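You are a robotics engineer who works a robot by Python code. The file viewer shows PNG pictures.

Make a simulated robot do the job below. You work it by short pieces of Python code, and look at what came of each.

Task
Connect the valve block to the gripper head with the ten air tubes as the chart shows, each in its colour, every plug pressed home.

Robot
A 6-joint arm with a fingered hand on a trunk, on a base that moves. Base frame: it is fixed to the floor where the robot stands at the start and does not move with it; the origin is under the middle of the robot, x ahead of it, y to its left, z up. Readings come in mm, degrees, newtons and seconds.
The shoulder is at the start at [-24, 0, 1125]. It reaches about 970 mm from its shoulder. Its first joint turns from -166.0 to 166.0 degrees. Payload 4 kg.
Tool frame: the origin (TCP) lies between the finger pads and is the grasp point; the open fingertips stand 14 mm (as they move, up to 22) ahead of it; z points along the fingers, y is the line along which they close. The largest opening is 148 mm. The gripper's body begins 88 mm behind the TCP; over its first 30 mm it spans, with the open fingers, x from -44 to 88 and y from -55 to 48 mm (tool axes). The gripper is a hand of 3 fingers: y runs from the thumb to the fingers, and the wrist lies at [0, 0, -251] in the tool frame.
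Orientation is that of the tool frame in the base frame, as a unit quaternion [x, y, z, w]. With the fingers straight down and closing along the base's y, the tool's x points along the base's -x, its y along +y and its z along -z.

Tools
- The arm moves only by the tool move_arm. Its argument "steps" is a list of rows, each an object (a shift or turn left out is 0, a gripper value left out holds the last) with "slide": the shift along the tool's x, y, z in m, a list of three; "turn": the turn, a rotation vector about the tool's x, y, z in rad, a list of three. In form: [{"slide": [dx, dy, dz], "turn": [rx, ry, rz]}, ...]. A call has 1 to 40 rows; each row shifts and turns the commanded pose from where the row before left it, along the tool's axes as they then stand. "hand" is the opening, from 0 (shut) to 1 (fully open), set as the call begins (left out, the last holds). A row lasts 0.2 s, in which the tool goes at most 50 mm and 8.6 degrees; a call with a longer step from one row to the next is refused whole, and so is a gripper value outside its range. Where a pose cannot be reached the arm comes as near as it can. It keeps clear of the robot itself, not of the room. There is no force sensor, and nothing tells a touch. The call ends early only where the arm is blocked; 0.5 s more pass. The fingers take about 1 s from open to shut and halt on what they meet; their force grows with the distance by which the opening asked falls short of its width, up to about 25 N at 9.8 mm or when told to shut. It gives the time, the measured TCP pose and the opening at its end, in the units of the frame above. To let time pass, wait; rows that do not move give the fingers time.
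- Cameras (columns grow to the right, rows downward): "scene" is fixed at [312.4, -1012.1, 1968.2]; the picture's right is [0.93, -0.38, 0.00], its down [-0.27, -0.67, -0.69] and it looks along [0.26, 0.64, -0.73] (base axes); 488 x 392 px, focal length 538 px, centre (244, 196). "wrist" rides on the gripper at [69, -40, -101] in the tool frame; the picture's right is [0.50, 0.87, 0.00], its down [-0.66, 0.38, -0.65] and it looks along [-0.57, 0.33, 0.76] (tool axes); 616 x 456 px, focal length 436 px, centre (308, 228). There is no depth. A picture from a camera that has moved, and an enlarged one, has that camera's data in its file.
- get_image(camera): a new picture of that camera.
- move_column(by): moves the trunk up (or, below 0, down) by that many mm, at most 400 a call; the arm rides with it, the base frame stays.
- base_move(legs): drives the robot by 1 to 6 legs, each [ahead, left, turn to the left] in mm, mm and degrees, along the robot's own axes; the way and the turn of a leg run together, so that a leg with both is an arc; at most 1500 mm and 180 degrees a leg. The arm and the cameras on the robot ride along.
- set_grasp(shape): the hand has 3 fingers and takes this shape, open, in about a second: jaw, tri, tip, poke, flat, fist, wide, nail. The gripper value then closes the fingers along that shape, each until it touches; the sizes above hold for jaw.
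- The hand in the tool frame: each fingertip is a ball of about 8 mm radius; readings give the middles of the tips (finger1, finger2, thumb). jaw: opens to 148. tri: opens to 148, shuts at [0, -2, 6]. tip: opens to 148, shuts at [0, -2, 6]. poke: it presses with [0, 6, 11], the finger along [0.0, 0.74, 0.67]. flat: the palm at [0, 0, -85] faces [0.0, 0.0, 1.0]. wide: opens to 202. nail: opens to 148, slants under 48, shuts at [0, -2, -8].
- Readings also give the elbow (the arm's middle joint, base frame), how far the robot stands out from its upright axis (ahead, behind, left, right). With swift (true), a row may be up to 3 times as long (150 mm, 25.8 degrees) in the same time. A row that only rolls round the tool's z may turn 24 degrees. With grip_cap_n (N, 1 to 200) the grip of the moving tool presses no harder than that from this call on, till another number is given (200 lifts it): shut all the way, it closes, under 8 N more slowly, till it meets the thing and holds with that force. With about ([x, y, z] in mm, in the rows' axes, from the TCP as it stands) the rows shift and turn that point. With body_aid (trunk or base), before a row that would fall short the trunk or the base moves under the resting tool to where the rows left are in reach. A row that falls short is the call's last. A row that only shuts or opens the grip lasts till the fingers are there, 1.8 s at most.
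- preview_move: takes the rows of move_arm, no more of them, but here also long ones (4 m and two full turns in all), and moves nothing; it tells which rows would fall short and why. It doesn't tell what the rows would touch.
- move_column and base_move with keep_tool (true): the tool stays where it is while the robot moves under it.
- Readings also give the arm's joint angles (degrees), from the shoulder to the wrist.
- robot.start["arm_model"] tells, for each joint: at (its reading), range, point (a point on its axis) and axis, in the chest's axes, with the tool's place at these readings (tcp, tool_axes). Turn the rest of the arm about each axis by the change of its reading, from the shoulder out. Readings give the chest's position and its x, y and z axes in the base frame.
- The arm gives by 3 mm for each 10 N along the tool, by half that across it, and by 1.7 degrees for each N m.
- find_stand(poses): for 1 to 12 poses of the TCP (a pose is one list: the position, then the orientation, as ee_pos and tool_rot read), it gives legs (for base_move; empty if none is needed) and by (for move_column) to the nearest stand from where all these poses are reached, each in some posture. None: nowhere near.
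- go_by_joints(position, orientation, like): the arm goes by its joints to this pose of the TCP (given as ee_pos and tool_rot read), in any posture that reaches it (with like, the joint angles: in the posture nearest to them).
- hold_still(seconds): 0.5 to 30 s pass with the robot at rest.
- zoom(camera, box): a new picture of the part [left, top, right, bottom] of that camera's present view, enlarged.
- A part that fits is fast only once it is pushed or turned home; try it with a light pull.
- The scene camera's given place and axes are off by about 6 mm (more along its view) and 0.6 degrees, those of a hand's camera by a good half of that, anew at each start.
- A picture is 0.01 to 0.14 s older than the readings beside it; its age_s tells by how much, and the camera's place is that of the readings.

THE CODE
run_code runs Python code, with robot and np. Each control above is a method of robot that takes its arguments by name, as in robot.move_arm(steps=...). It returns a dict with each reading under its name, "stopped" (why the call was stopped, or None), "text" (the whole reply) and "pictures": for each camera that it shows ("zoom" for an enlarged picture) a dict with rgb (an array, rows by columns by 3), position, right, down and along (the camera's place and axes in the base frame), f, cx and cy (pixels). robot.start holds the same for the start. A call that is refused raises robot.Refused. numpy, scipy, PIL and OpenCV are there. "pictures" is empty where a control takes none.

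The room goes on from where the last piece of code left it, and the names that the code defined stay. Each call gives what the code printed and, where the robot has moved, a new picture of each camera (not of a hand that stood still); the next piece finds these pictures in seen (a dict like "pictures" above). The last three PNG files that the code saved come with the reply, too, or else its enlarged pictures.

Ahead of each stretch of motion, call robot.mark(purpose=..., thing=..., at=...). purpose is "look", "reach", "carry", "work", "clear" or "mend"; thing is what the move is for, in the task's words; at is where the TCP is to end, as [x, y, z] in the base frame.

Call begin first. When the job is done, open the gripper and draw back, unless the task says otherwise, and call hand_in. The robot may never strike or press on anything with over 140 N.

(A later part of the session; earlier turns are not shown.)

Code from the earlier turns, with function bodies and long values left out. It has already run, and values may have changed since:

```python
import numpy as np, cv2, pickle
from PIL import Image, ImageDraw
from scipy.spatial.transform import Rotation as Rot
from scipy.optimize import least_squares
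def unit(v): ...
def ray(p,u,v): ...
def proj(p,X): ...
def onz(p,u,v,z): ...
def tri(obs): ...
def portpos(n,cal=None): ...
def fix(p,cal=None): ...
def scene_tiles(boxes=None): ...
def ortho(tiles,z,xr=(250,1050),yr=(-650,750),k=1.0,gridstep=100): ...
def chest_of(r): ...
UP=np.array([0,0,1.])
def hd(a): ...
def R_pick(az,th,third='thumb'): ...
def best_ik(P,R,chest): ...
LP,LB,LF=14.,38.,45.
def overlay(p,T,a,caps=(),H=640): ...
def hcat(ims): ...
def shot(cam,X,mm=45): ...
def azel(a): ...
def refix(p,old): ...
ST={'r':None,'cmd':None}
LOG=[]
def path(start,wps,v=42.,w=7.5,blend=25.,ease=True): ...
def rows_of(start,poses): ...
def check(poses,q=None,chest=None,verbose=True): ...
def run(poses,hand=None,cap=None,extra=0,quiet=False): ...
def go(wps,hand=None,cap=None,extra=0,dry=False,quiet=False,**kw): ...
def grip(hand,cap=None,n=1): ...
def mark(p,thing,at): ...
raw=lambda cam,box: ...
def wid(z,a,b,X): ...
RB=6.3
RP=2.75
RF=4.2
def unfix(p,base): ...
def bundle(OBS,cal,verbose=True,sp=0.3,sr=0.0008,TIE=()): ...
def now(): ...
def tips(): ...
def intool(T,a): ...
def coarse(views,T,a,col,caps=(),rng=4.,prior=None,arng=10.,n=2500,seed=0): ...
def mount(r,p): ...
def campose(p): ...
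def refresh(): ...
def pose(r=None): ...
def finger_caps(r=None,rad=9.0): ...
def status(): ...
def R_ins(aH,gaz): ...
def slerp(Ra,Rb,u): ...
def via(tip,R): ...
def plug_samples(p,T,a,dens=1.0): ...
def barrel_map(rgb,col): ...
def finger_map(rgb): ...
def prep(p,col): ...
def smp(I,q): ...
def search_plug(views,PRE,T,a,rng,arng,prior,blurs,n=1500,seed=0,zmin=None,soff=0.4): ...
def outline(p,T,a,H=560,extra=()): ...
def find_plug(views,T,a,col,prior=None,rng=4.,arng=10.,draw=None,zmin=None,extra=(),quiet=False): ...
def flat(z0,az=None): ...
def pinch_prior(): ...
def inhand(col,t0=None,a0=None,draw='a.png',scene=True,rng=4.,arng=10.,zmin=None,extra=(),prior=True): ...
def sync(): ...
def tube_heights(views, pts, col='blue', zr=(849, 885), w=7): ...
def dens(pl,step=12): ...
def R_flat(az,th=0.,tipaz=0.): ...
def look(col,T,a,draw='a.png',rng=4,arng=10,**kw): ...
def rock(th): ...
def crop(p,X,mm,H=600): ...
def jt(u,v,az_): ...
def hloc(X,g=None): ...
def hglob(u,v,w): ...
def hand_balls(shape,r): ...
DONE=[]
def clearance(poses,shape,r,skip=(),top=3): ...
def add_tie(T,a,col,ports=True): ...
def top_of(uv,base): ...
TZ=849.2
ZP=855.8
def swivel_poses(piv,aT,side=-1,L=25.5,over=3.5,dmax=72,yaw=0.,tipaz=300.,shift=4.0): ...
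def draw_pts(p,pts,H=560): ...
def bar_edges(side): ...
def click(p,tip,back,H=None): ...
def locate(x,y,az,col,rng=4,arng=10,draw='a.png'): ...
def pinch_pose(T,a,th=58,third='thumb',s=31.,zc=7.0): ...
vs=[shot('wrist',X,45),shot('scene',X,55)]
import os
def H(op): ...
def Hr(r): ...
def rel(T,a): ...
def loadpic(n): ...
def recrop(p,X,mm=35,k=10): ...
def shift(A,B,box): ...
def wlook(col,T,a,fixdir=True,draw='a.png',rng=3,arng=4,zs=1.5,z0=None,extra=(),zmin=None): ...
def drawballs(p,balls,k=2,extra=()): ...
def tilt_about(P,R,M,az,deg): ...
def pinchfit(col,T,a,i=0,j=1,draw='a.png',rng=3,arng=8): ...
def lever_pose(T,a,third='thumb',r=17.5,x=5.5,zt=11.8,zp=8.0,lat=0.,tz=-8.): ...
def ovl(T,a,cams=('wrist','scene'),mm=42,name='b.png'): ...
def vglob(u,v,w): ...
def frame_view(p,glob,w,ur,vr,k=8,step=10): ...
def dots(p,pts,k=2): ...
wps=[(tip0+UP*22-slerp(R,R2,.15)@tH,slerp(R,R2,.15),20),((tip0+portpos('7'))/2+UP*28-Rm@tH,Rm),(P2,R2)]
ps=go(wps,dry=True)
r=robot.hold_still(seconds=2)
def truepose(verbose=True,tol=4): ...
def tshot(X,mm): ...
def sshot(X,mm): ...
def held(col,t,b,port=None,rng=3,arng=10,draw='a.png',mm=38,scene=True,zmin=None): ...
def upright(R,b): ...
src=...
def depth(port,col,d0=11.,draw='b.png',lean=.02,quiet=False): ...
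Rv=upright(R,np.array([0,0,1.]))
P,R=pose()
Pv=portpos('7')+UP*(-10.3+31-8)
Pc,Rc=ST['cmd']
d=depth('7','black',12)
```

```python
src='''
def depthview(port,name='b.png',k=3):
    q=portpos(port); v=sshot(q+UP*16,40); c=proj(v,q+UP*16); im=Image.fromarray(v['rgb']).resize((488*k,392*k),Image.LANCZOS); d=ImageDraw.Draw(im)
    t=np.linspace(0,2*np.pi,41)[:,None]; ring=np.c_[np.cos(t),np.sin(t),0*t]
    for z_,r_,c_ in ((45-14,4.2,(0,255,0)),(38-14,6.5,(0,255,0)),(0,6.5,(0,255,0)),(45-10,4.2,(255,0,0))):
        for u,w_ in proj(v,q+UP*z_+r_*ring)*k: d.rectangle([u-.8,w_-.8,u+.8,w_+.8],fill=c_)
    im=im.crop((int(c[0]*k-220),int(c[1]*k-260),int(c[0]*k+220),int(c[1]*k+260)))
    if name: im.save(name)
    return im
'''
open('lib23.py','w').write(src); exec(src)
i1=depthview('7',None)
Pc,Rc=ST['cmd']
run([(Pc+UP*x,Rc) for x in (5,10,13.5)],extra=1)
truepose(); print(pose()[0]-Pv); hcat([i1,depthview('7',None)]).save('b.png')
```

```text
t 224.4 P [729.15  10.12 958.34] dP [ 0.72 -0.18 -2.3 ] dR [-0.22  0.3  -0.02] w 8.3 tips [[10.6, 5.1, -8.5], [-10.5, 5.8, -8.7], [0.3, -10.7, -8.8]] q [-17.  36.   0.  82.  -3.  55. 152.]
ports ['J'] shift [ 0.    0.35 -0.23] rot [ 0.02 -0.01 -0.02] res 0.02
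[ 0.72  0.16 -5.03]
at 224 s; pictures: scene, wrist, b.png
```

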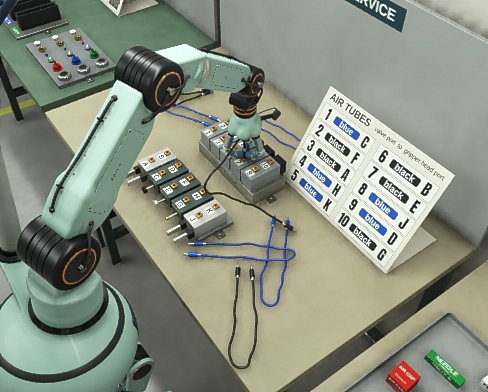

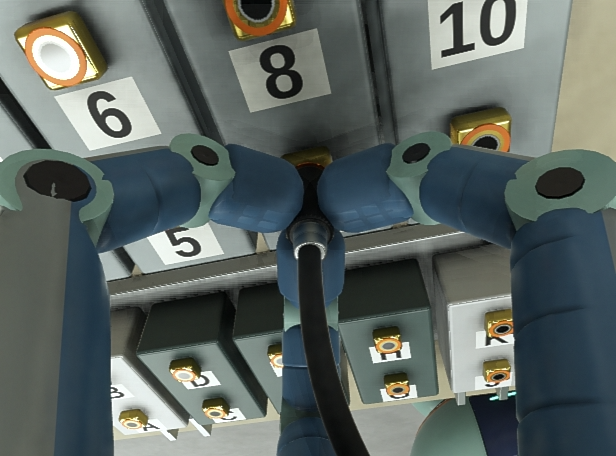

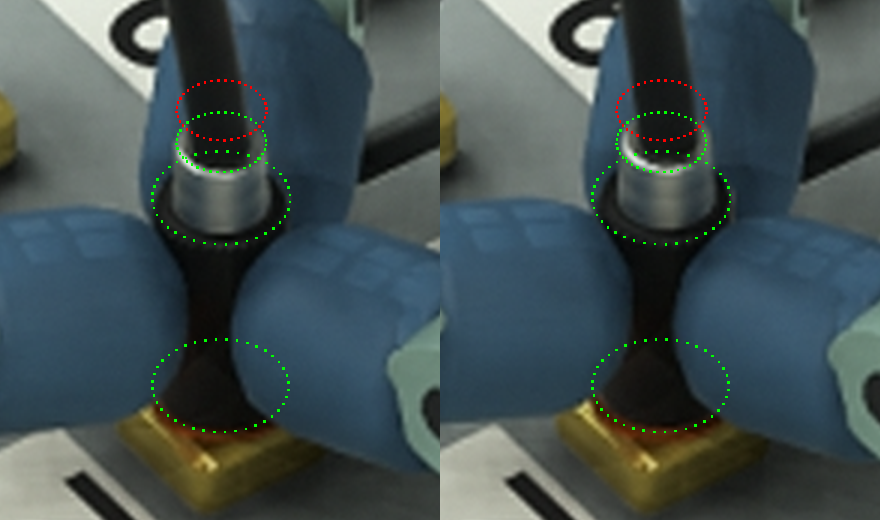

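```python
DONE.append('7')
z=robot.zoom(camera='scene',box=[195,140,325,245])['pictures']['zoom']; Image.fromarray(z['rgb']).resize((1464,1176),Image.LANCZOS).save('a.png'); ZS=fix(z)
tiles=scene_tiles(); ortho(tiles,ZP,(400,1000),(-600,50),1.6).save('c.png')
```

```text
at 224 s; pictures: a.png, c.png
```

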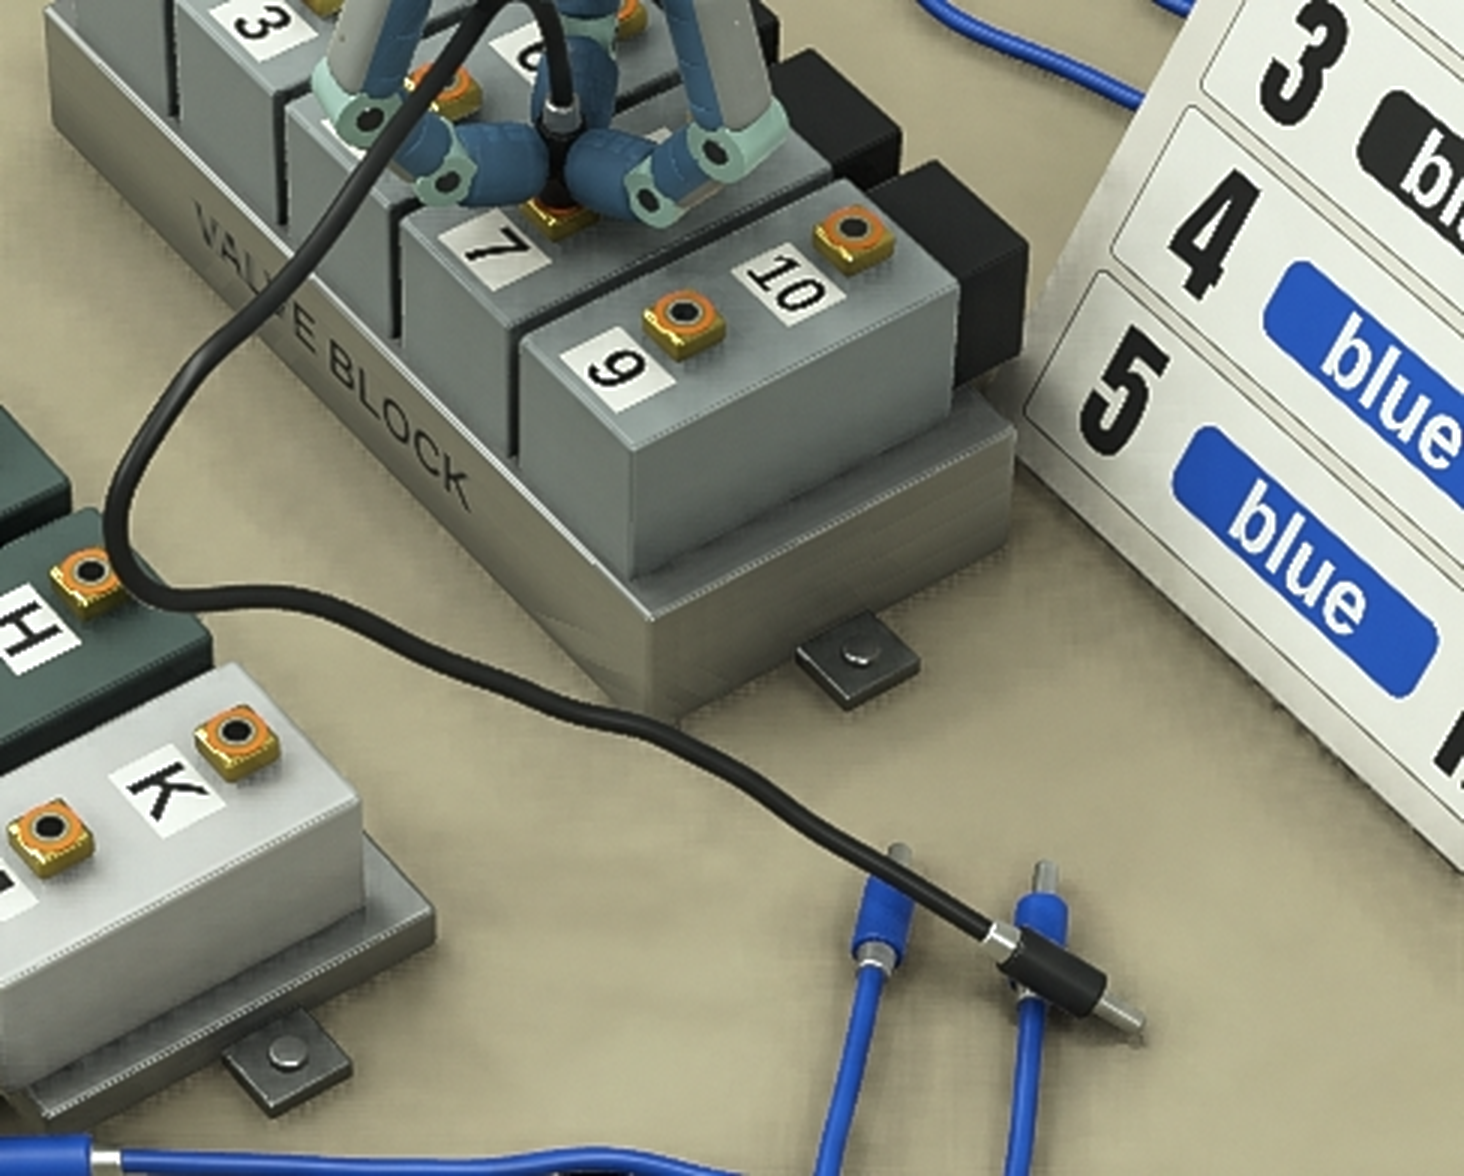

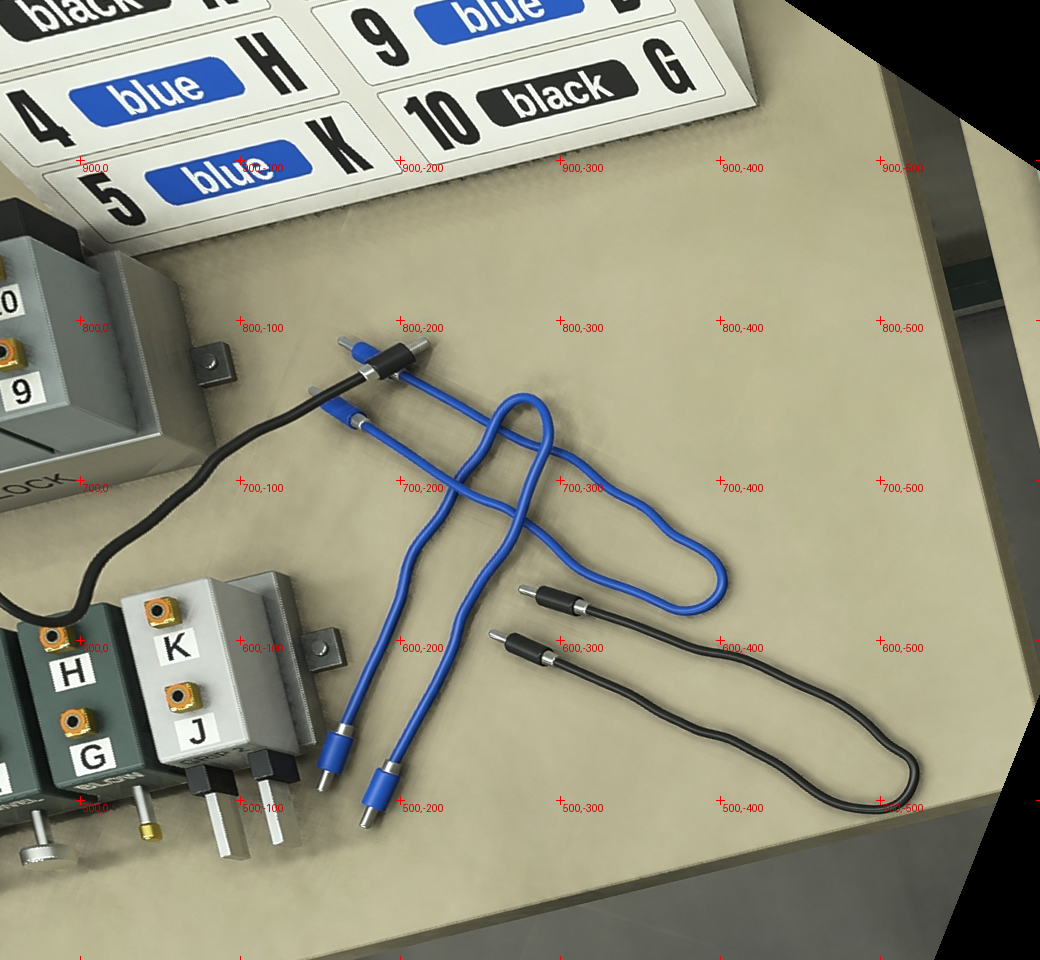

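```python
P,R=pose(); Pc,Rc=ST['cmd']
T2=onz(ZS,1143*488/1464,1026*392/1176,TZ+3.5); Bk=onz(ZS,993*488/1464,934*392/1176,TZ+22); a2=unit(T2-Bk); print(T2,azel(a2),np.linalg.norm(T2-Bk))
v=sshot(T2-a2*22,35); T2,a2=find_plug([v],T2,a2,'black',rng=2,arng=10,prior=lambda t,a:[(t[2]-TZ-3.3)/.3],draw='a.png')
az2=azel(a2)[0]; ch=chest_of(ST['r'])
for th3 in ('thumb','f1','f2'):
    Rr=R_pick(az2,45,th3); Pp=T2-a2*42-Rr@[0,0,6]; q,e=best_ik(Pp,Rr,ch); print(th3,q.round(),round(e,2),clearance([(Pp,Rr)],'jaw',19))
    for g in (115,60,15):
        Rv=R_pick(g+180,0,th3); q,e=best_ik(portpos('E')+UP*50,Rv,ch); print('   ins',g,q.round(),round(e,2))
```

```text
[ 788.87 -214.81  852.7 ] (-41.6, -25.6) 42.77601397572633
plug [ 788.55 -214.75  852.49] (-36.8, -29.5) scores [42.02 41.99 41.96] spread [0.02 0.02] off [-0. -0.]
thumb [-13.  37.   0. 116. -96.  41. -28.] 0.02 [('mod', (27.0, 'palm', 0)), ('valve', (28.7, 'palm', 0)), ('vbase', (32.9, 'f22', 0))]
   ins 115 [-32.  16.   0. 119.  -6.  39. -65.] 0.02
   ins 60 [-32.  16.   0. 119.  -6.  39. -10.] 0.0
   ins 15 [-32.  16.   0. 119.  -6.  39.  35.] 0.0
f1 [ -13.   37.    0.  116.  -96.   41. -148.] 0.01 [('mod', (27.0, 'palm', 0)), ('valve', (28.7, 'palm', 0)), ('vbase', (32.9, 'th2', 0))]
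   ins 115 [-32.  16.   0. 119.  -6.  39. 172.] 3.44
   ins 60 [ -32.   16.    0.  119.   -6.   39. -130.] 0.0
   ins 15 [-32.  16.   0. 119.  -6.  39. -85.] 0.0
f2 [-13.  37.   0. 116. -96.  41.  92.] 0.0 [('mod', (-18.0, 'cam', 0)), ('plate', (10.9, 'cam', 0)), ('valve', (28.7, 'palm', 0))]
   ins 115 [-32.  16.   0. 119.  -6.  39.  55.] 0.02
   ins 60 [-32.  16.   0. 119.  -6.  39. 110.] 0.0
   ins 15 [-32.  16.   0. 119.  -6.  39. 155.] 0.0
at 224 s; pictures: a.png
```

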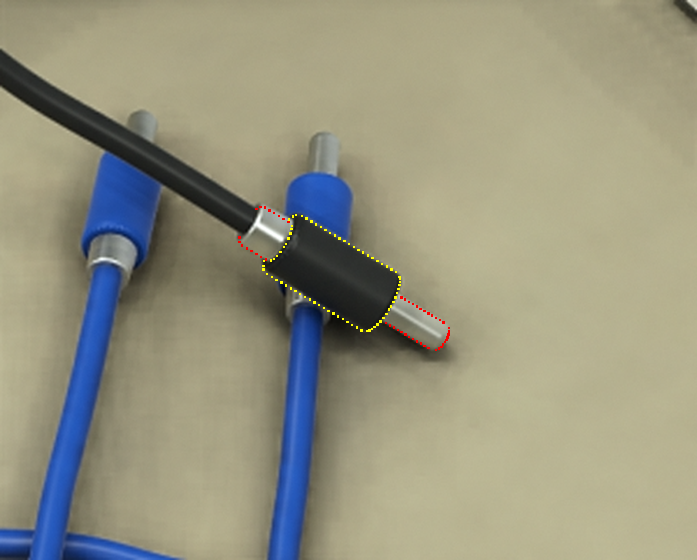

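```python
mark('clear','black air tube plug in port 7',Pc+UP*100)
ST['cmd']=(Pc,Rc)
run([(Pc-UP*2.5,Rc)],hand=H(34),extra=1,quiet=True)
Rg=R_pick(-37,42,'thumb'); Pg=T2-a2*40-Rg@[0,0,6]
R1=slerp(Rc,Rg,.25); P1=Pc+UP*100+[25,-30,0]
go([(Pc+UP*45+hd(57)*8,Rc,22),(P1,R1)])
r=robot.set_grasp(shape='jaw'); ST['r']=r
Ph=Pg+UP*42-hd(-37)*6
wps=[(np.array([775,-120,1030.]),slerp(R1,Rg,.6)),(Ph+UP*35,Rg),(Ph,Rg,25)]
ps=go(wps,dry=True); print(clearance(ps,'jaw',22))
mark('reach','black air tube, second plug',Pg)
go(wps,hand=Hr(21))
truepose(); vs=[tshot(T2-a2*25,42),sshot(T2-a2*25,45)]
T2,a2=find_plug(vs,T2,a2,'black',rng=4,arng=12,draw='a.png'); rel(T2,a2)
```

```text
rows 8 ik err 5.89 end [-16.  23.   0.  87. -10.  53. 172.] min [-18.  23.   0.  80. -10.  53. 152.] max [-16.  36.   0.  87.  -3.  60. 172.] step 7.0
would fall short: row 7 (row 7: joint 6 at its end (1 is at the shoulder); short by 3.0 mm and 2.0 degrees; no clear posture reaches the last pose from here; it does with the base 71.0 mm ahead and 71.0 to the left; it does with the tool turned by [-2.0, -15.0, 0.0] degrees about the base axes; with body_aid the robot looks for a place from which the rows are in reach)
fingertips at the last pose, as now bent (base frame): [[756.0, -43.0, 1071.0], [732.0, -8.0, 1065.0], [774.0, -4.0, 1074.0]]
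Traceback (most recent call last):
  File "code129", line 6, in <module>
    go([(Pc+UP*45+hd(57)*8,Rc,22),(P1,R1)])
    ~~^^^^^^^^^^^^^^^^^^^^^^^^^^^^^^^^^^^^^
RuntimeError: not reachable
at 226 s; pictures: scene, wrist
```

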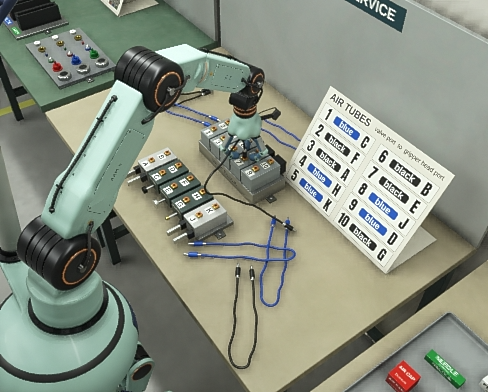

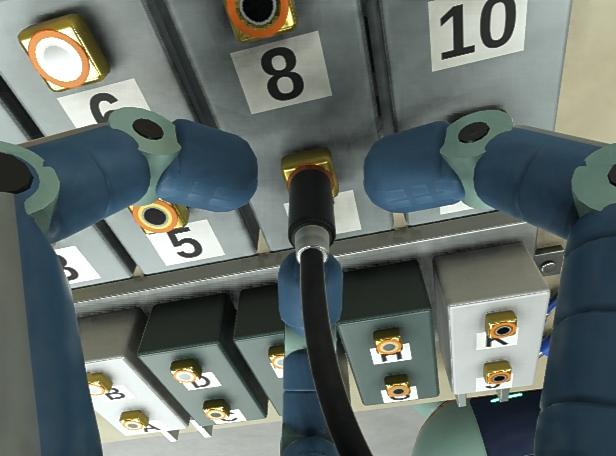

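```python
src='''
def run(poses,hand=None,cap=None,extra=0,quiet=False):
    start=ST['cmd']; rows=rows_of(start,poses)+[{'slide':[0,0,0]}]*extra
    big=any(np.linalg.norm(r_['slide'])>.0495 or np.degrees(np.linalg.norm(r_.get('turn',[0])))>8.5 for r_ in rows)
    for i in range(0,len(rows),40):
        kw=dict(steps=rows[i:i+40])
        if big: kw['swift']=True
        if hand is not None: kw['hand']=float(hand)
        if cap is not None: kw['grip_cap_n']=cap
        r=robot.move_arm(**kw); ST['r']=r; LOG.append({k:v for k,v in r.items() if k!='pictures'})
        if r['stopped']: print('STOPPED',r['stopped'],r['text']); ST['cmd']=pose(r); return r
    if poses: ST['cmd']=poses[-1]
    if not quiet: status()
    return r
def spline_pts(pts,n=200):
    pts=np.array(pts,float)
    for k in range(4):   # round the corners
        if len(pts)>2: pts=np.vstack([pts[:1],np.stack([.75*pts[:-1]+.25*pts[1:],.25*pts[:-1]+.75*pts[1:]],1).reshape(-1,3),pts[-1:]])
    L=np.r_[0,np.cumsum(np.linalg.norm(np.diff(pts,axis=0),axis=1))]; u=np.linspace(0,L[-1],n)
    return np.stack([np.interp(u,L,pts[:,i]) for i in range(3)],1),L[-1]
def transit(Pg,Rg,vias=(),qg=None,turn=(0.,1.),v=42.,w=13.,start=None,q0=None,pt=np.zeros(3),wind=0):
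    """smooth way to (Pg,Rg); the point pt of the tool follows the vias; the roll takes the way the wrist allows"""
    P0,R0=start or ST['cmd']; ch=chest_of(ST['r']); q0=np.array(ST['r']['joint angles'] if q0 is None else q0,float)
    C,L=spline_pts([P0+R0@pt]+list(vias)+[Pg+Rg@pt]); best=None
    z0,z1=R0[:,2],Rg[:,2]; ax=np.cross(z0,z1); ang=np.arctan2(np.linalg.norm(ax),z0@z1); ax=unit(ax) if ang>1e-6 else UP
    D=(Rot.from_rotvec(ax*ang).as_matrix()@R0).T@Rg; ro=np.arctan2(D[1,0],D[0,0])
    for k in (0,-np.sign(ro) or 1):
        roll=ro+2*np.pi*k; tot=np.degrees(np.hypot(ang,roll))
        n=int(np.ceil(max(L/v,tot/w/(turn[1]-turn[0]),1.5)*1.25))+1; ps=[]
        def ease(x,e=.2):
            x=np.clip(x,0,1); return (x*x/(2*e) if x<e else (1-e-(1-x)**2/(2*e) if x>1-e else x-e/2))/(1-e)
        for i in range(1,n+1):
            u=ease(i/n); g=ease((i/n-turn[0])/(turn[1]-turn[0]))
            R=Rot.from_rotvec(ax*ang*g).as_matrix()@R0@Rot.from_rotvec([0,0,roll*g]).as_matrix()
            X=np.array([np.interp(u*(len(C)-1),np.arange(len(C)),C[:,j]) for j in range(3)]); ps.append((X-R@pt,R))
        e,Q=check(ps,q0,ch,verbose=False)
        if e<1.: print('transit rows',n,'roll',np.degrees(roll).round(),'end',Q[-1].round(),'min',Q.min(0).round(),'max',Q.max(0).round(),'step',np.abs(np.diff(Q,axis=0)).max().round()); ST['qend']=Q[-1]; return ps
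        print('roll',np.degrees(roll).round(),'fails',round(e,1),Q.min(0).round(),Q.max(0).round())
    raise RuntimeError('no way')
'''
open('lib24.py','w').write(src); exec(src)
Pc,Rc=ST['cmd']; P1=Pc+UP*100+[25,-25,0]; R1=Rot.from_rotvec(UP*np.radians(20)).as_matrix()@Rc
ps=transit(P1,R1,[Pc+UP*50+hd(57)*10],turn=(.4,1),v=30); run(ps)
r=robot.set_grasp(shape='jaw'); ST['r']=r
Ph=Pg+UP*42-hd(-37)*6
ps=transit(Ph,Rg,[np.array([760,-150,1060.]),Ph+UP*50],turn=(0,.85)); print(clearance(ps,'jaw',22),clearance(ps[:5],'jaw',82))
```

```text
transit rows 6 roll -20.0 end [-14.  30.   0.  74.  -2.  68. 128.] min [-18.  30.   0.  74.  -3.  55. 128.] max [-14.  36.   0.  82.  -2.  68. 152.] step 8.0
t 227.5 P [ 754.23  -16.56 1055.23] dP [ 0.8  -1.86 -2.9 ] dR [ 0.18  0.16 -0.39] w 33.2 tips [[20.9, 12.5, -9.4], [-22.5, 11.9, -7.4], [-0.2, -25.2, -8.8]] q [-14.  31.   0.  74.  -2.  68. 128.]
roll 117.0 fails 148.0 [-14.  18.   0.  74. -86.  38. 128.] [-11.  31.   0. 117.  -2.  68. 172.]
transit rows 29 roll -243.0 end [-13.  30.   0. 117. -86.  38. -40.] min [-14.  18.   0.  74. -86.  38. -45.] max [-11.  31.   0. 117.  -2.  68. 128.] step 11.0
[('valve', (42.3, 'f22', 28)), ('vbase', (46.6, 'f22', 28)), ('plug7', (59.1, 'th0', 3))] [('plug7', (54.0, 'th0', 4)), ('valve', (92.8, 'th0', 4)), ('chart', (97.7, 'f11', 4))]
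at 230 s; pictures: scene, wrist
```

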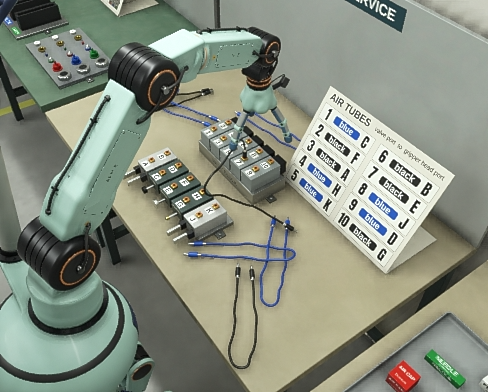

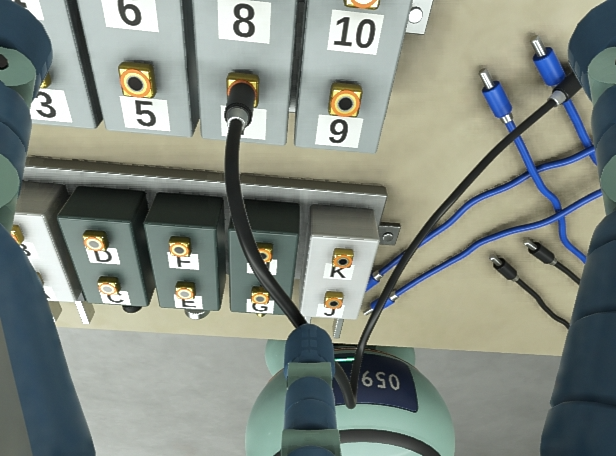

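```python
src='''
def dense(px,n=400):
    from scipy.interpolate import splprep,splev
    px=np.array(px,float); t,_=splprep(px.T,s=0,k=min(3,len(px)-1)); return np.array(splev(np.linspace(0,1,n),t)).T
def tri_curve(p1,c1,p2,c2,n=14):
    c1=dense(c1,n); c2=dense(c2); D2=np.array([ray(p2,*q) for q in c2]); out=[]
    for q in c1:
        d=ray(p1,*q); nrm=unit(np.cross(d,p2['position']-p1['position'])); e=D2@nrm; j=np.nonzero(e[:-1]*e[1:]<0)[0]
        out.append([tri([(p1,*q),(p2,*c2[k])])[0].round() for k in j])
    return out
'''
open('lib25.py','w').write(src); exec(src)
truepose(); Wp=ST['cam']; k=488/1464
for c1,c2 in (([(470,30),(420,110),(350,200),(280,295),(205,355),(150,440),(115,520)],[(237,118),(232,150),(234,200),(248,245),(272,285),(300,322),(345,390),(352,407)]),
              ([(180,603),(260,595),(330,605),(420,655),(520,695),(640,728),(740,775),(830,840),(900,882),(990,935)],[(352,407),(357,370),(368,330),(385,290),(405,258),(435,212),(470,172),(510,137),(560,93)])):
    for o in tri_curve(ZS,np.array(c1)*k,Wp,c2,9): print([x-[0,0,849] for x in o])
vs=[tshot(T2-a2*30,45),sshot(T2-a2*25,45)]
T2,a2=find_plug(vs,T2,a2,'black',rng=6,arng=15,draw='a.png')
```

```text
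ports ['5', '9', 'K', 'J'] shift [-1.05  0.62  0.56] rot [ 0.04  0.03 -0.02] res 0.06
[]
[array([686., -14., 168.]), array([680., -30., 184.]), array([667., -63., 215.])]
[array([672., -17., 156.]), array([667., -32., 171.]), array([653., -70., 207.])]
[array([661., -16., 139.]), array([652., -43., 166.]), array([641., -74., 197.])]
[array([650., -14., 121.]), array([636., -56., 163.]), array([629., -77., 184.])]
[]
[]
[array([ 583., -105.,  173.])]
[array([600., -19.,  62.])]
[array([ 585., -115.,  133.])]
[array([ 613., -113.,  122.])]
[array([ 635., -119.,  105.])]
[array([ 657., -128.,   89.])]
[array([ 681., -135.,   76.])]
[array([ 703., -146.,   64.])]
[array([ 721., -161.,   50.])]
[array([ 739., -176.,   38.])]
[array([ 758., -192.,   25.])]
plug [ 789.86 -216.59  852.78] (-36.3, -28.6) scores [40.43 40.35 40.24] spread [0.1  0.08] off [0.14 0.05]
at 230 s; pictures: a.png
```

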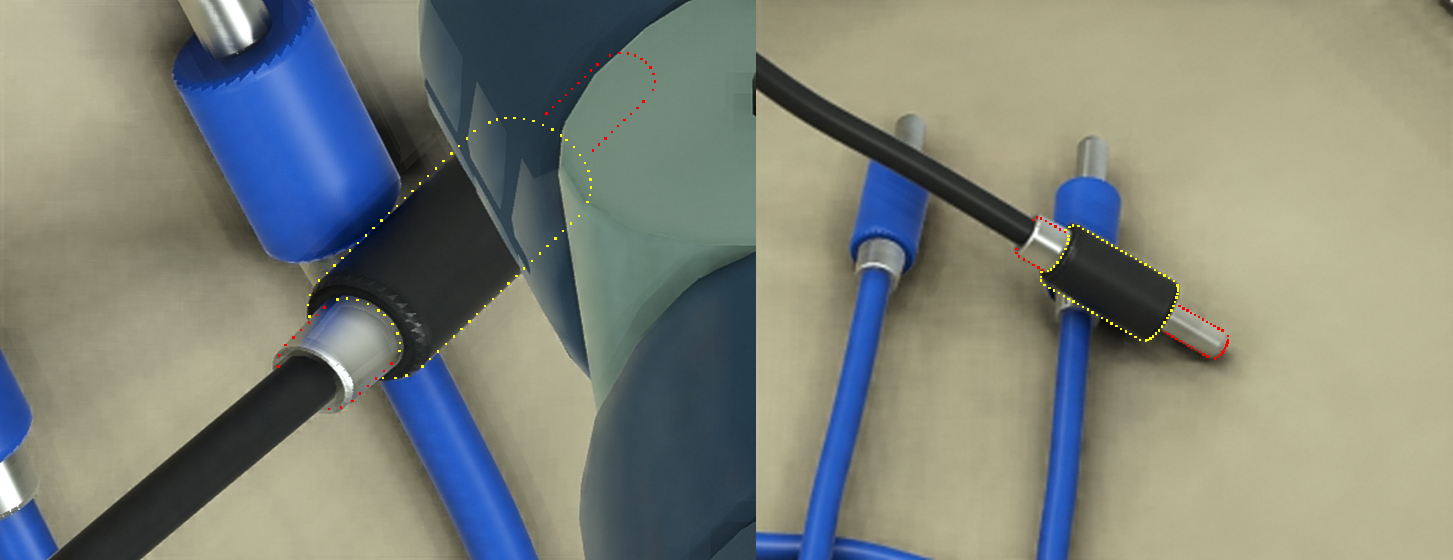

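```python
src='''
def tripod_pose(T,a,th,sc,third='thumb',tz=6.):
    R=R_pick(azel(a)[0],th,third); return T-a*sc-R@[0,0,tz],R
'''
open('lib26.py','w').write(src); exec(src)
ST['cmd']=pose()
Pg,Rg=tripod_pose(T2,a2,36,40.8); Ph=Pg+UP*22
ps=transit(Ph,Rg,[np.array([775,-170,1070.]),Ph+UP*70],turn=(0,.75),w=16); print(clearance(ps,'jaw',22))
mark('reach','black air tube, second plug',Pg)
run(ps,hand=Hr(21))
truepose(); vs=[tshot(T2-a2*25,42),sshot(T2-a2*25,45)]
T2,a2=find_plug(vs,T2,a2,'black',rng=4,arng=12,draw='a.png'); rel(T2,a2)
```

```text
roll 116.0 fails 139.9 [-14.  18.   0.  74. -80.  32. 128.] [ -9.  32.   0. 115.  -2.  68. 172.]
transit rows 27 roll -244.0 end [-10.  32.   0. 114. -81.  32. -48.] min [-14.  18.   0.  74. -81.  32. -63.] max [ -8.  32.   0. 115.  -2.  68. 128.] step 14.0
[('vbase', (45.0, 'f22', 26)), ('valve', (50.0, 'palm', 26)), ('plug7', (57.9, 'th0', 1))]
t 235.3 P [ 760.12 -191.93  901.49] dP [1.96 1.35 2.33] dR [-0.08 -0.06  0.25] w 27.0 tips [[17.5, 11.2, 5.3], [-17.5, 11.1, 5.9], [0.2, -21.4, 4.1]] q [-10.  32.   0. 114. -80.  32. -49.]
no ports seen
plug [ 789.08 -215.73  849.26] (-35.8, -30.8) scores [35.09 35.02 34.91] spread [0.2  0.09] off [ 1.29 -1.38]
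f1: s 58.5 lat -15.1 up 13.3 z 41.4 | f2: s 57.8 lat 19.9 up 13.2 z 41.0 | th: s 46.7 lat 2.1 up 43.7 z 61.6 r [20.8 20.7 21.4] tz [5.3 5.9 4.1]
at 235 s; pictures: scene, wrist, a.png
```

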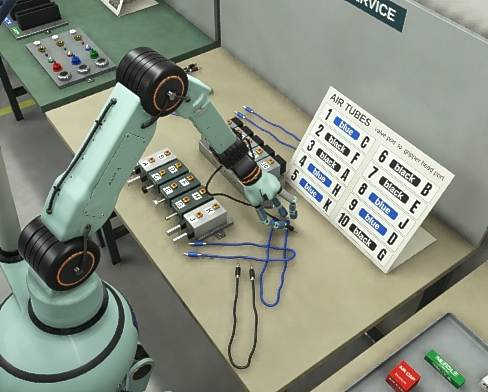

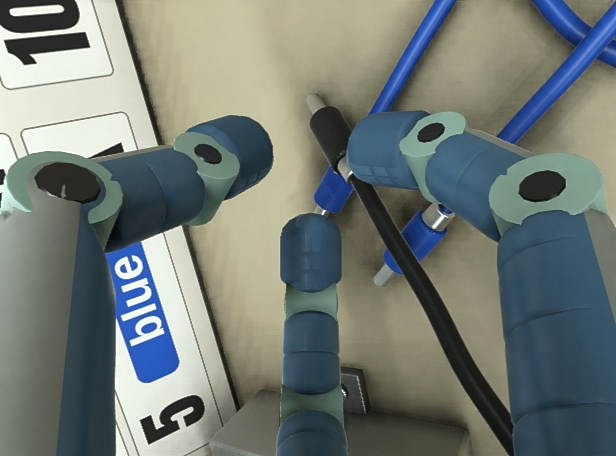

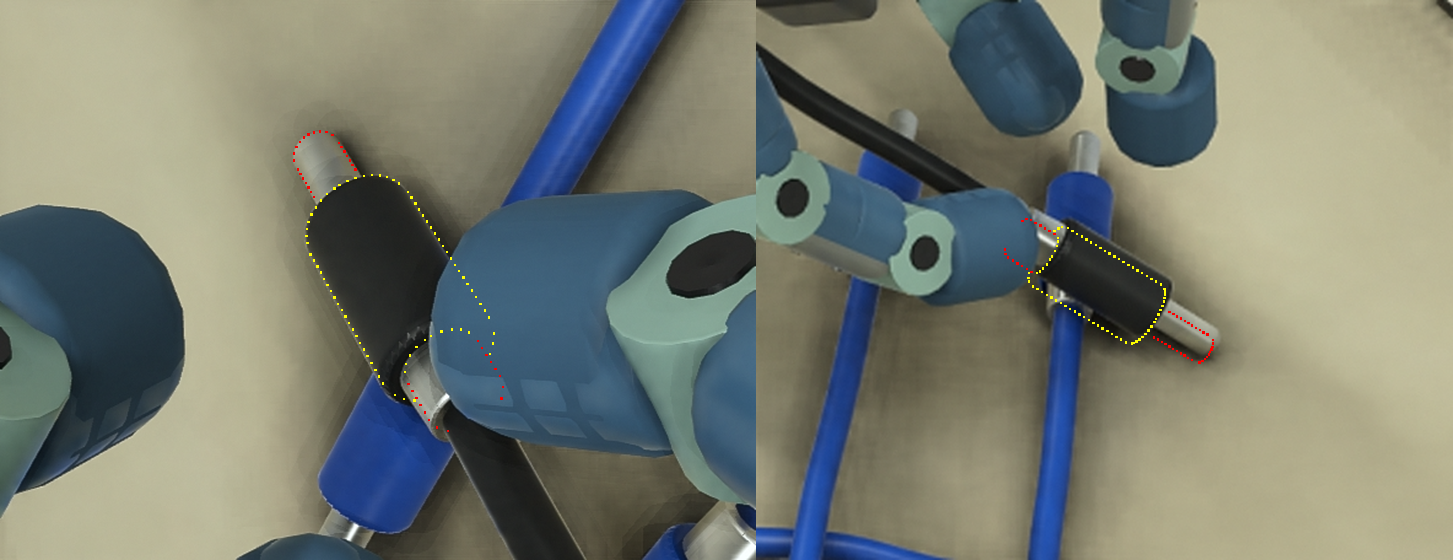

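```python
src='''
def refine(views,T,a,prior=None,draw=None,zmin=None,extra=(),soff=.3,quiet=False,sr=(.7,.5,.35)):
    T=np.array(T,float); a=unit(a); IM=[np.sqrt(p['rgb'].astype(np.float32)+8)*14 for p in views]; FM=[finger_map(p['rgb']) for p in views]; off=np.zeros(2)
    for rad in sr:
        M=[]
        for vi,p in enumerate(views):
            sc=p['f']/np.linalg.norm(T-a*20-p['position']); im=cv2.GaussianBlur(IM[vi],(0,0),max(.7,.06*sc)); ts=np.arange(-rad*sc-1,rad*sc+1.01,.25); o2=off*sc if vi==1 else 0
            for s_,r,m,nn,pid in plug_samples(p,T,a,dens=1.6):
                X=T-a*s_+m*r
                if zmin is not None and (T-a*s_)[2]<zmin: continue
                uv=proj(p,X)+o2; tg=a if pid<3 else np.cross(a,m); t2=unit(proj(p,X+tg*.1)-proj(p,X)); n2=np.array([-t2[1],t2[0]]); n2*=np.sign(n2@(proj(p,X+nn*.1)-proj(p,X))) or 1
                if not(6<uv[0]<p['rgb'].shape[1]-6 and 6<uv[1]<p['rgb'].shape[0]-6): continue
                if smp(FM[vi],(uv-n2*sc*np.array([[.5],[1.]])-.5)[None]).max()>.3: continue
                pr=sum(smp(im,(uv+t2*k+ts[:,None]*n2-.5)[None])[0] for k in(-1,0,1))/3
                g=np.linalg.norm(pr[4:]-pr[:-4],axis=1); tt=ts[2:-2]; j=np.argmax(g*np.exp(-.5*(tt/(rad*sc))**2))
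                while 0<j<len(g)-1 and max(g[j-1],g[j+1])>g[j]: j+=1 if g[j+1]>g[j-1] else -1
                if j in(0,len(g)-1) or g[j]<4: continue
                k0,k1=max(j-5,0),min(j+6,len(g)); w_=np.clip(g[k0:k1]-.6*g[j],0,None)
                M.append((vi,s_,m*r,n2,uv+(w_@tt[k0:k1]/w_.sum())*n2,sc,min(g[j]/14,1)))
        if len(M)<12: return T,a
        vi_=np.array([m[0] for m in M]); s_=np.array([m[1] for m in M]); o_=np.array([m[2] for m in M]); n_=np.array([m[3] for m in M]); q_=np.array([m[4] for m in M]); sc_=np.array([m[5] for m in M]); w_=np.array([m[6] for m in M])
        e1=unit(np.cross(a,[.3,.5,.8])); e2=np.cross(a,e1); Mc,ac=T-a*25,a.copy()
        def un(x):
            aa=unit(ac+e1*x[3]+e2*x[4]); return Mc+x[:3]+aa*25,aa
        def res(x,raw=False):
            t,aa=un(x); X=t-aa*s_[:,None]+o_-aa*(o_@aa)[:,None]; uv=np.zeros((len(M),2))
            for vi,p in enumerate(views): uv[vi_==vi]=proj(p,X[vi_==vi])+(x[5:7]*sc_[vi_==vi,None] if vi==1 else 0)
            e=((uv-q_)*n_).sum(1)/sc_
            if raw: return e
            return np.r_[.6*w_*np.sign(e)*np.sqrt(np.log1p((e/(rad/4))**2)),x[5:7]/soff,x[:3]/20,x[3:5]/.5,prior(t,aa) if prior else []]
        o=least_squares(res,np.r_[np.zeros(5),off],x_scale=[1,1,1,.03,.03,1,1]); T,a=un(o.x); off=o.x[5:7]; e=res(o.x,True)
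    if not quiet: print('refined',T,azel(a),'n',len(M),'inl',int((np.abs(e)<.15).sum()),'med',np.median(np.abs(e)).round(3),'off',off,'sd',np.sqrt(np.diag(np.linalg.inv(o.jac.T@o.jac)))[:3])
    if draw:
        ims=[]
        for vi,p in enumerate(views):
            im=outline(p,T,a,extra=extra); k=im.height/p['rgb'].shape[0]; d=ImageDraw.Draw(im)
            for m,ee in zip(M,e):
                if m[0]==vi and abs(ee)>.2: d.point(tuple(m[4]*k),fill=(0,255,255))
            ims.append(im)
        hcat(ims).save(draw)
    return T,a
'''
open('lib27.py','w').write(src); exec(src)
Ttrue=np.array([789.86,-216.59,852.78]); atrue=unit(hd(-36.3)*np.cos(np.radians(28.6))-UP*np.sin(np.radians(28.6)))
Tw,aw=refine(vs[:1],T2,a2,draw='a.png')
Ts,as_=find_plug(vs[1:],Ttrue,atrue,'black',rng=1,arng=2,prior=lambda t,a:[(t[2]-852.6)/.3]); Ts,as_=refine(vs[1:],Ts,as_,prior=lambda t,a:[(t[2]-852.6)/.3],draw='b.png')
print(Tw-aw*25-(Ts-as_*25)); rel(Tw,aw)
```

```text
refined [ 789.36 -215.9   848.64] (-36.9, -30.3) n 131 inl 96 med 0.056 off [0. 0.] sd [0.31 0.09 0.55]
plug [ 789.54 -216.28  852.6 ] (-32.5, -33.1) scores [27.73 27.72 27.7 ] spread [0.01 0.01] off [-0.  0.]
refined [ 789.74 -217.03  852.57] (-36.1, -30.1) n 162 inl 89 med 0.125 off [0. 0.] sd [0.15 0.24 0.35]
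[-0.17  1.35 -3.88]
f1: s 58.7 lat -16.0 up 14.3 z 41.4 | f2: s 58.5 lat 19.0 up 13.9 z 41.0 | th: s 46.9 lat 1.7 up 44.5 z 61.6 r [20.8 20.7 21.4] tz [5.3 5.9 4.1]
at 235 s; pictures: a.png, b.png
```

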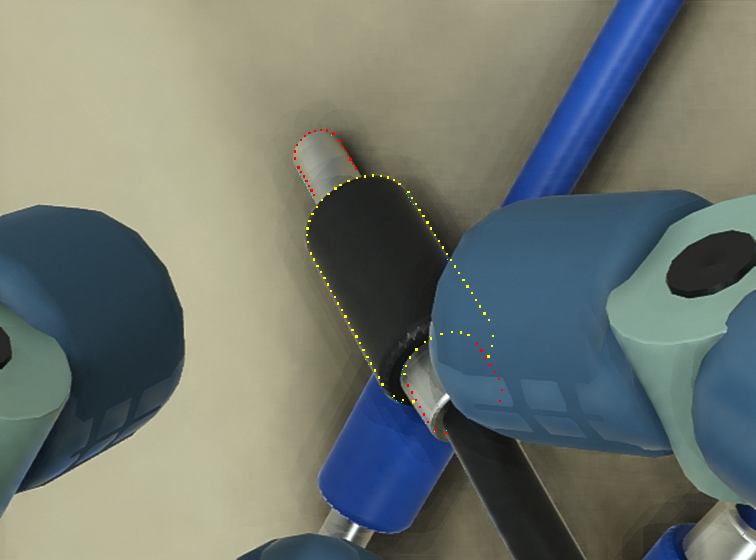

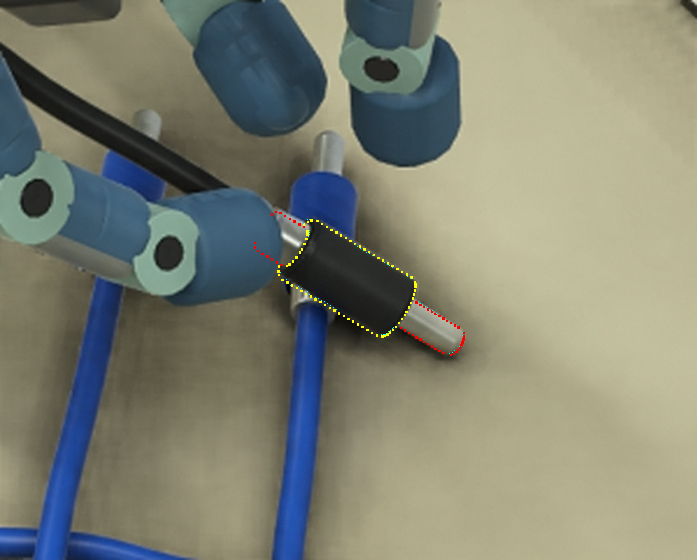

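```python
print(LP,LB,LF,RP,RB,RF)
ovl(Ts,as_,mm=45)
fs=sorted([f[:-4] for f in os.listdir('pics') if f.endswith('zoom.png')],key=lambda s:int(s.split('_')[0]))
for n,T_,a_ in (('483_zoom',np.array([860.03,-321.38,855.7]),hd(45.3)),):
    v=fix(loadpic(n)); t_,b_=find_plug([v],T_,a_,'black',rng=2,arng=3); refine([v],t_,b_,draw='c.png')
# blue plug in the present wrist view
Tb,ab=locate(790,-163,57,'blue',rng=6,draw=None); Ta,aa=locate(757,-145,55,'blue',rng=6,draw=None)
v=tshot(Ta-aa*22,36); t_,b_=find_plug([v],Ta,aa,'blue',rng=4,arng=3); t_,b_=refine([v],t_,b_,draw='a.png'); print(t_-b_*25-(Ta-aa*25))
```

```text
14.0 38.0 45.0 2.87 6.5 4.22
plug [ 861.48 -323.05  859.24] (44.1, 2.2) scores [4.68 4.67 4.65] spread [0.02 0.02] off [ 0. -0.]
refined [ 859.53 -322.26  855.77] (45.6, -0.2) n 145 inl 126 med 0.05 off [0. 0.] sd [0.17 0.05 0.29]
plug [ 791.22 -165.36  855.53] (46.7, -0.7) scores [6.15 6.12 6.12] spread [0.05 0.02] off [-0. -0.]
plug [ 754.69 -148.08  856.17] (54.7, 1.0) scores [5.36 5.35 5.34] spread [0.02 0.03] off [ 0. -0.]
plug [ 757.14 -140.24  848.84] (57.0, -3.3) scores [24.95 24.94 24.93] spread [0.02 0.12] off [ 0. -0.]
refined [ 754.97 -143.76  854.09] (56.8, -6.9) n 152 inl 117 med 0.054 off [0. 0.] sd [0.13 0.19 0.4 ]
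[1.16 3.93 0.91]
at 235 s; pictures: b.png, c.png, a.png
```

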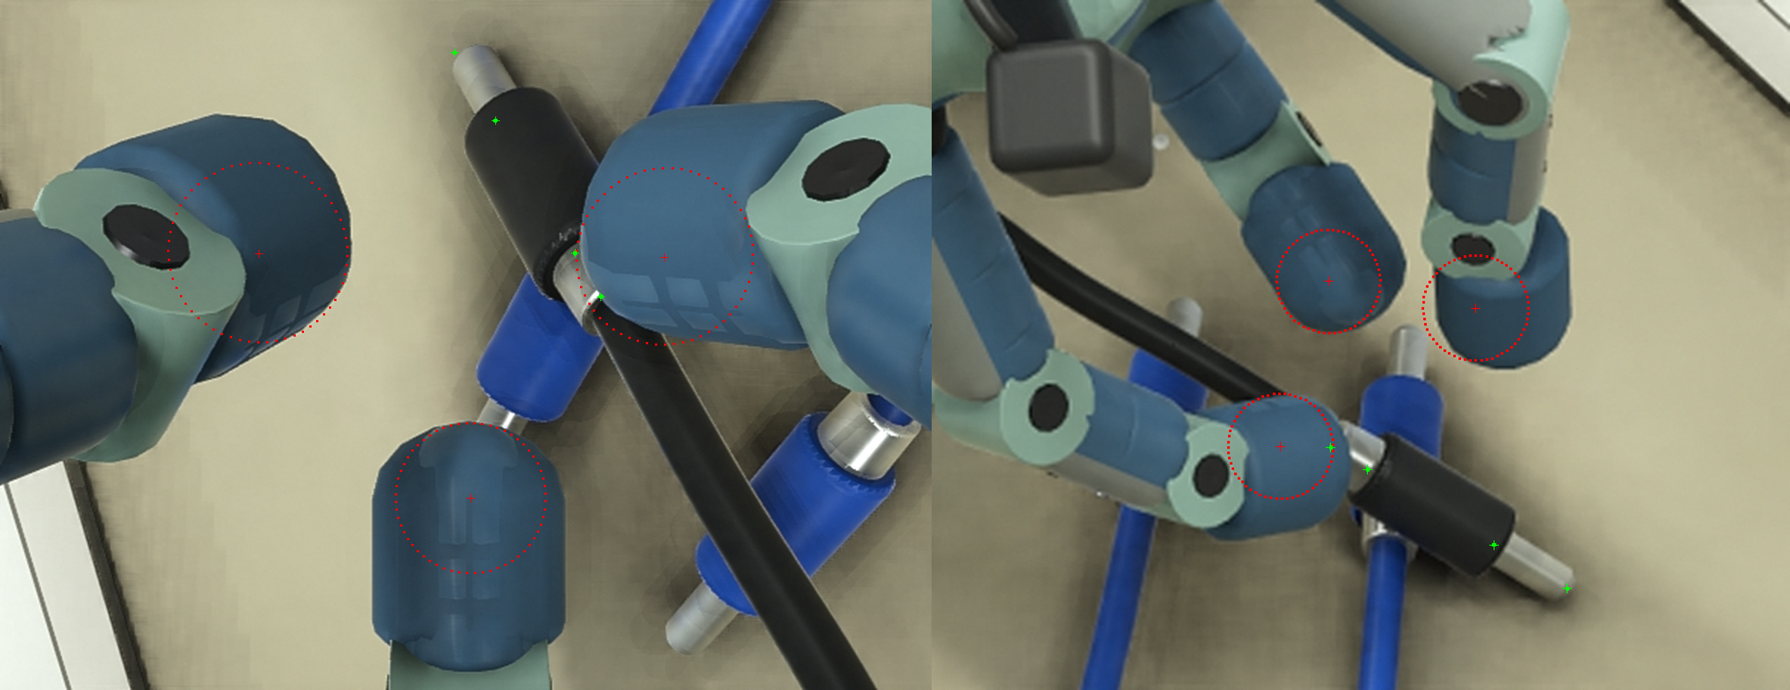

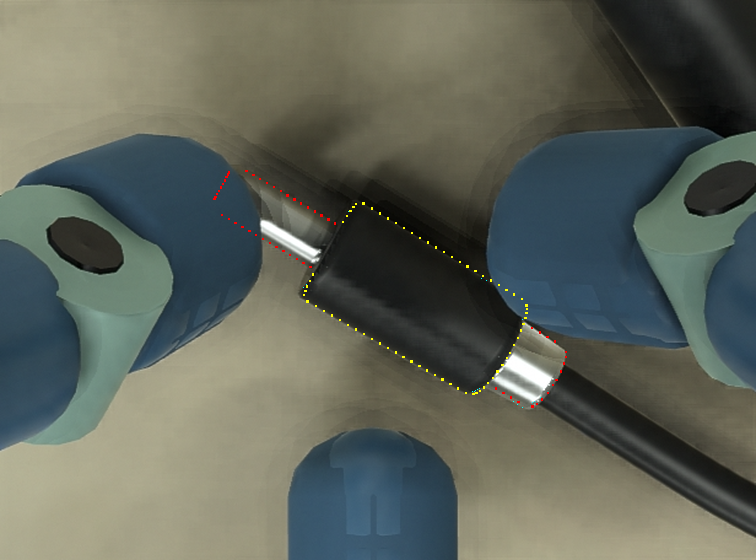

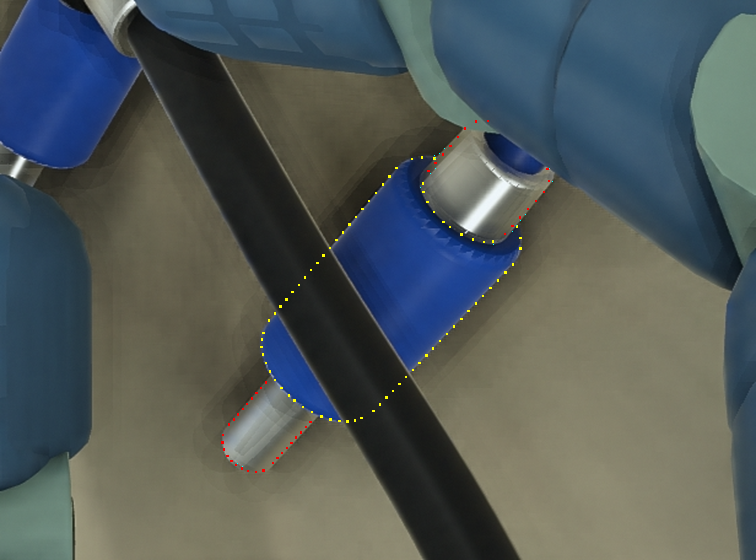

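```python
ST['cmd']=pose()
Pg,Rg=tripod_pose(Tw,aw,36,40.8)
go([(Pg,Rg,9)],quiet=True)
grip(0,cap=12,n=1)
src='''
def held(col,t,b,port=None,rng=3,arng=10,draw='a.png',mm=38,scene=True,zmin=None,search=True,s0=20):
    P,R=truepose(); X=P+R@(t-b*s0); vs=[tshot(X,mm)]+([sshot(X,45)] if scene else []); ST['vs']=vs; T,a=P+R@t,R@b
    if search: T,a=find_plug(vs,T,a,col,rng=rng,arng=arng,zmin=zmin,quiet=True)
    T,a=refine(vs,T,a,draw=draw,extra=[portpos(port)] if port else (),zmin=zmin,soff=.3 if port else 1.5); t,b=R.T@(T-P),R.T@a
    f=np.array(ST['r']['fingertips']); s_=(t-f)@b; d=np.linalg.norm(t-f-s_[:,None]*b,axis=1)
    print('held: tip',t,'dir',b,'phi',np.degrees(np.arccos(b[2])).round(1),'finger s',s_,'dist',d)
    if port: print('tip - port',T-portpos(port),'lean',np.degrees(a[:2]))
    return t,b
'''
open('lib28.py','w').write(src); exec(src)
t1,b1=held('black',Rg.T@(Tw-Pg),Rg.T@aw,scene=False,s0=28)
```

```text
t 238.1 P [ 759.92 -191.59  876.32] dP [1.55 1.04 2.24] dR [-0.1  -0.2   0.19] w 10.1 tips [[8.6, 5.1, 5.9], [-7.3, 4.6, 5.3], [-0.2, -14.9, 4.8]] q [-10.  35.   0. 113. -84.  32. -44.]
no ports seen
refined [ 795.7  -212.44  855.8 ] (-17.1, -15.6) n 46 inl 33 med 0.078 off [0. 0.] sd [1.3  0.31 1.84]
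held: tip [ -4.66 -21.07  40.87] dir [-0.32 -0.57  0.75] phi 41.1 finger s [45.62 40.64 32.15] dist [ 1.62 16.73 18.03]
at 238 s; pictures: scene, wrist, a.png
```

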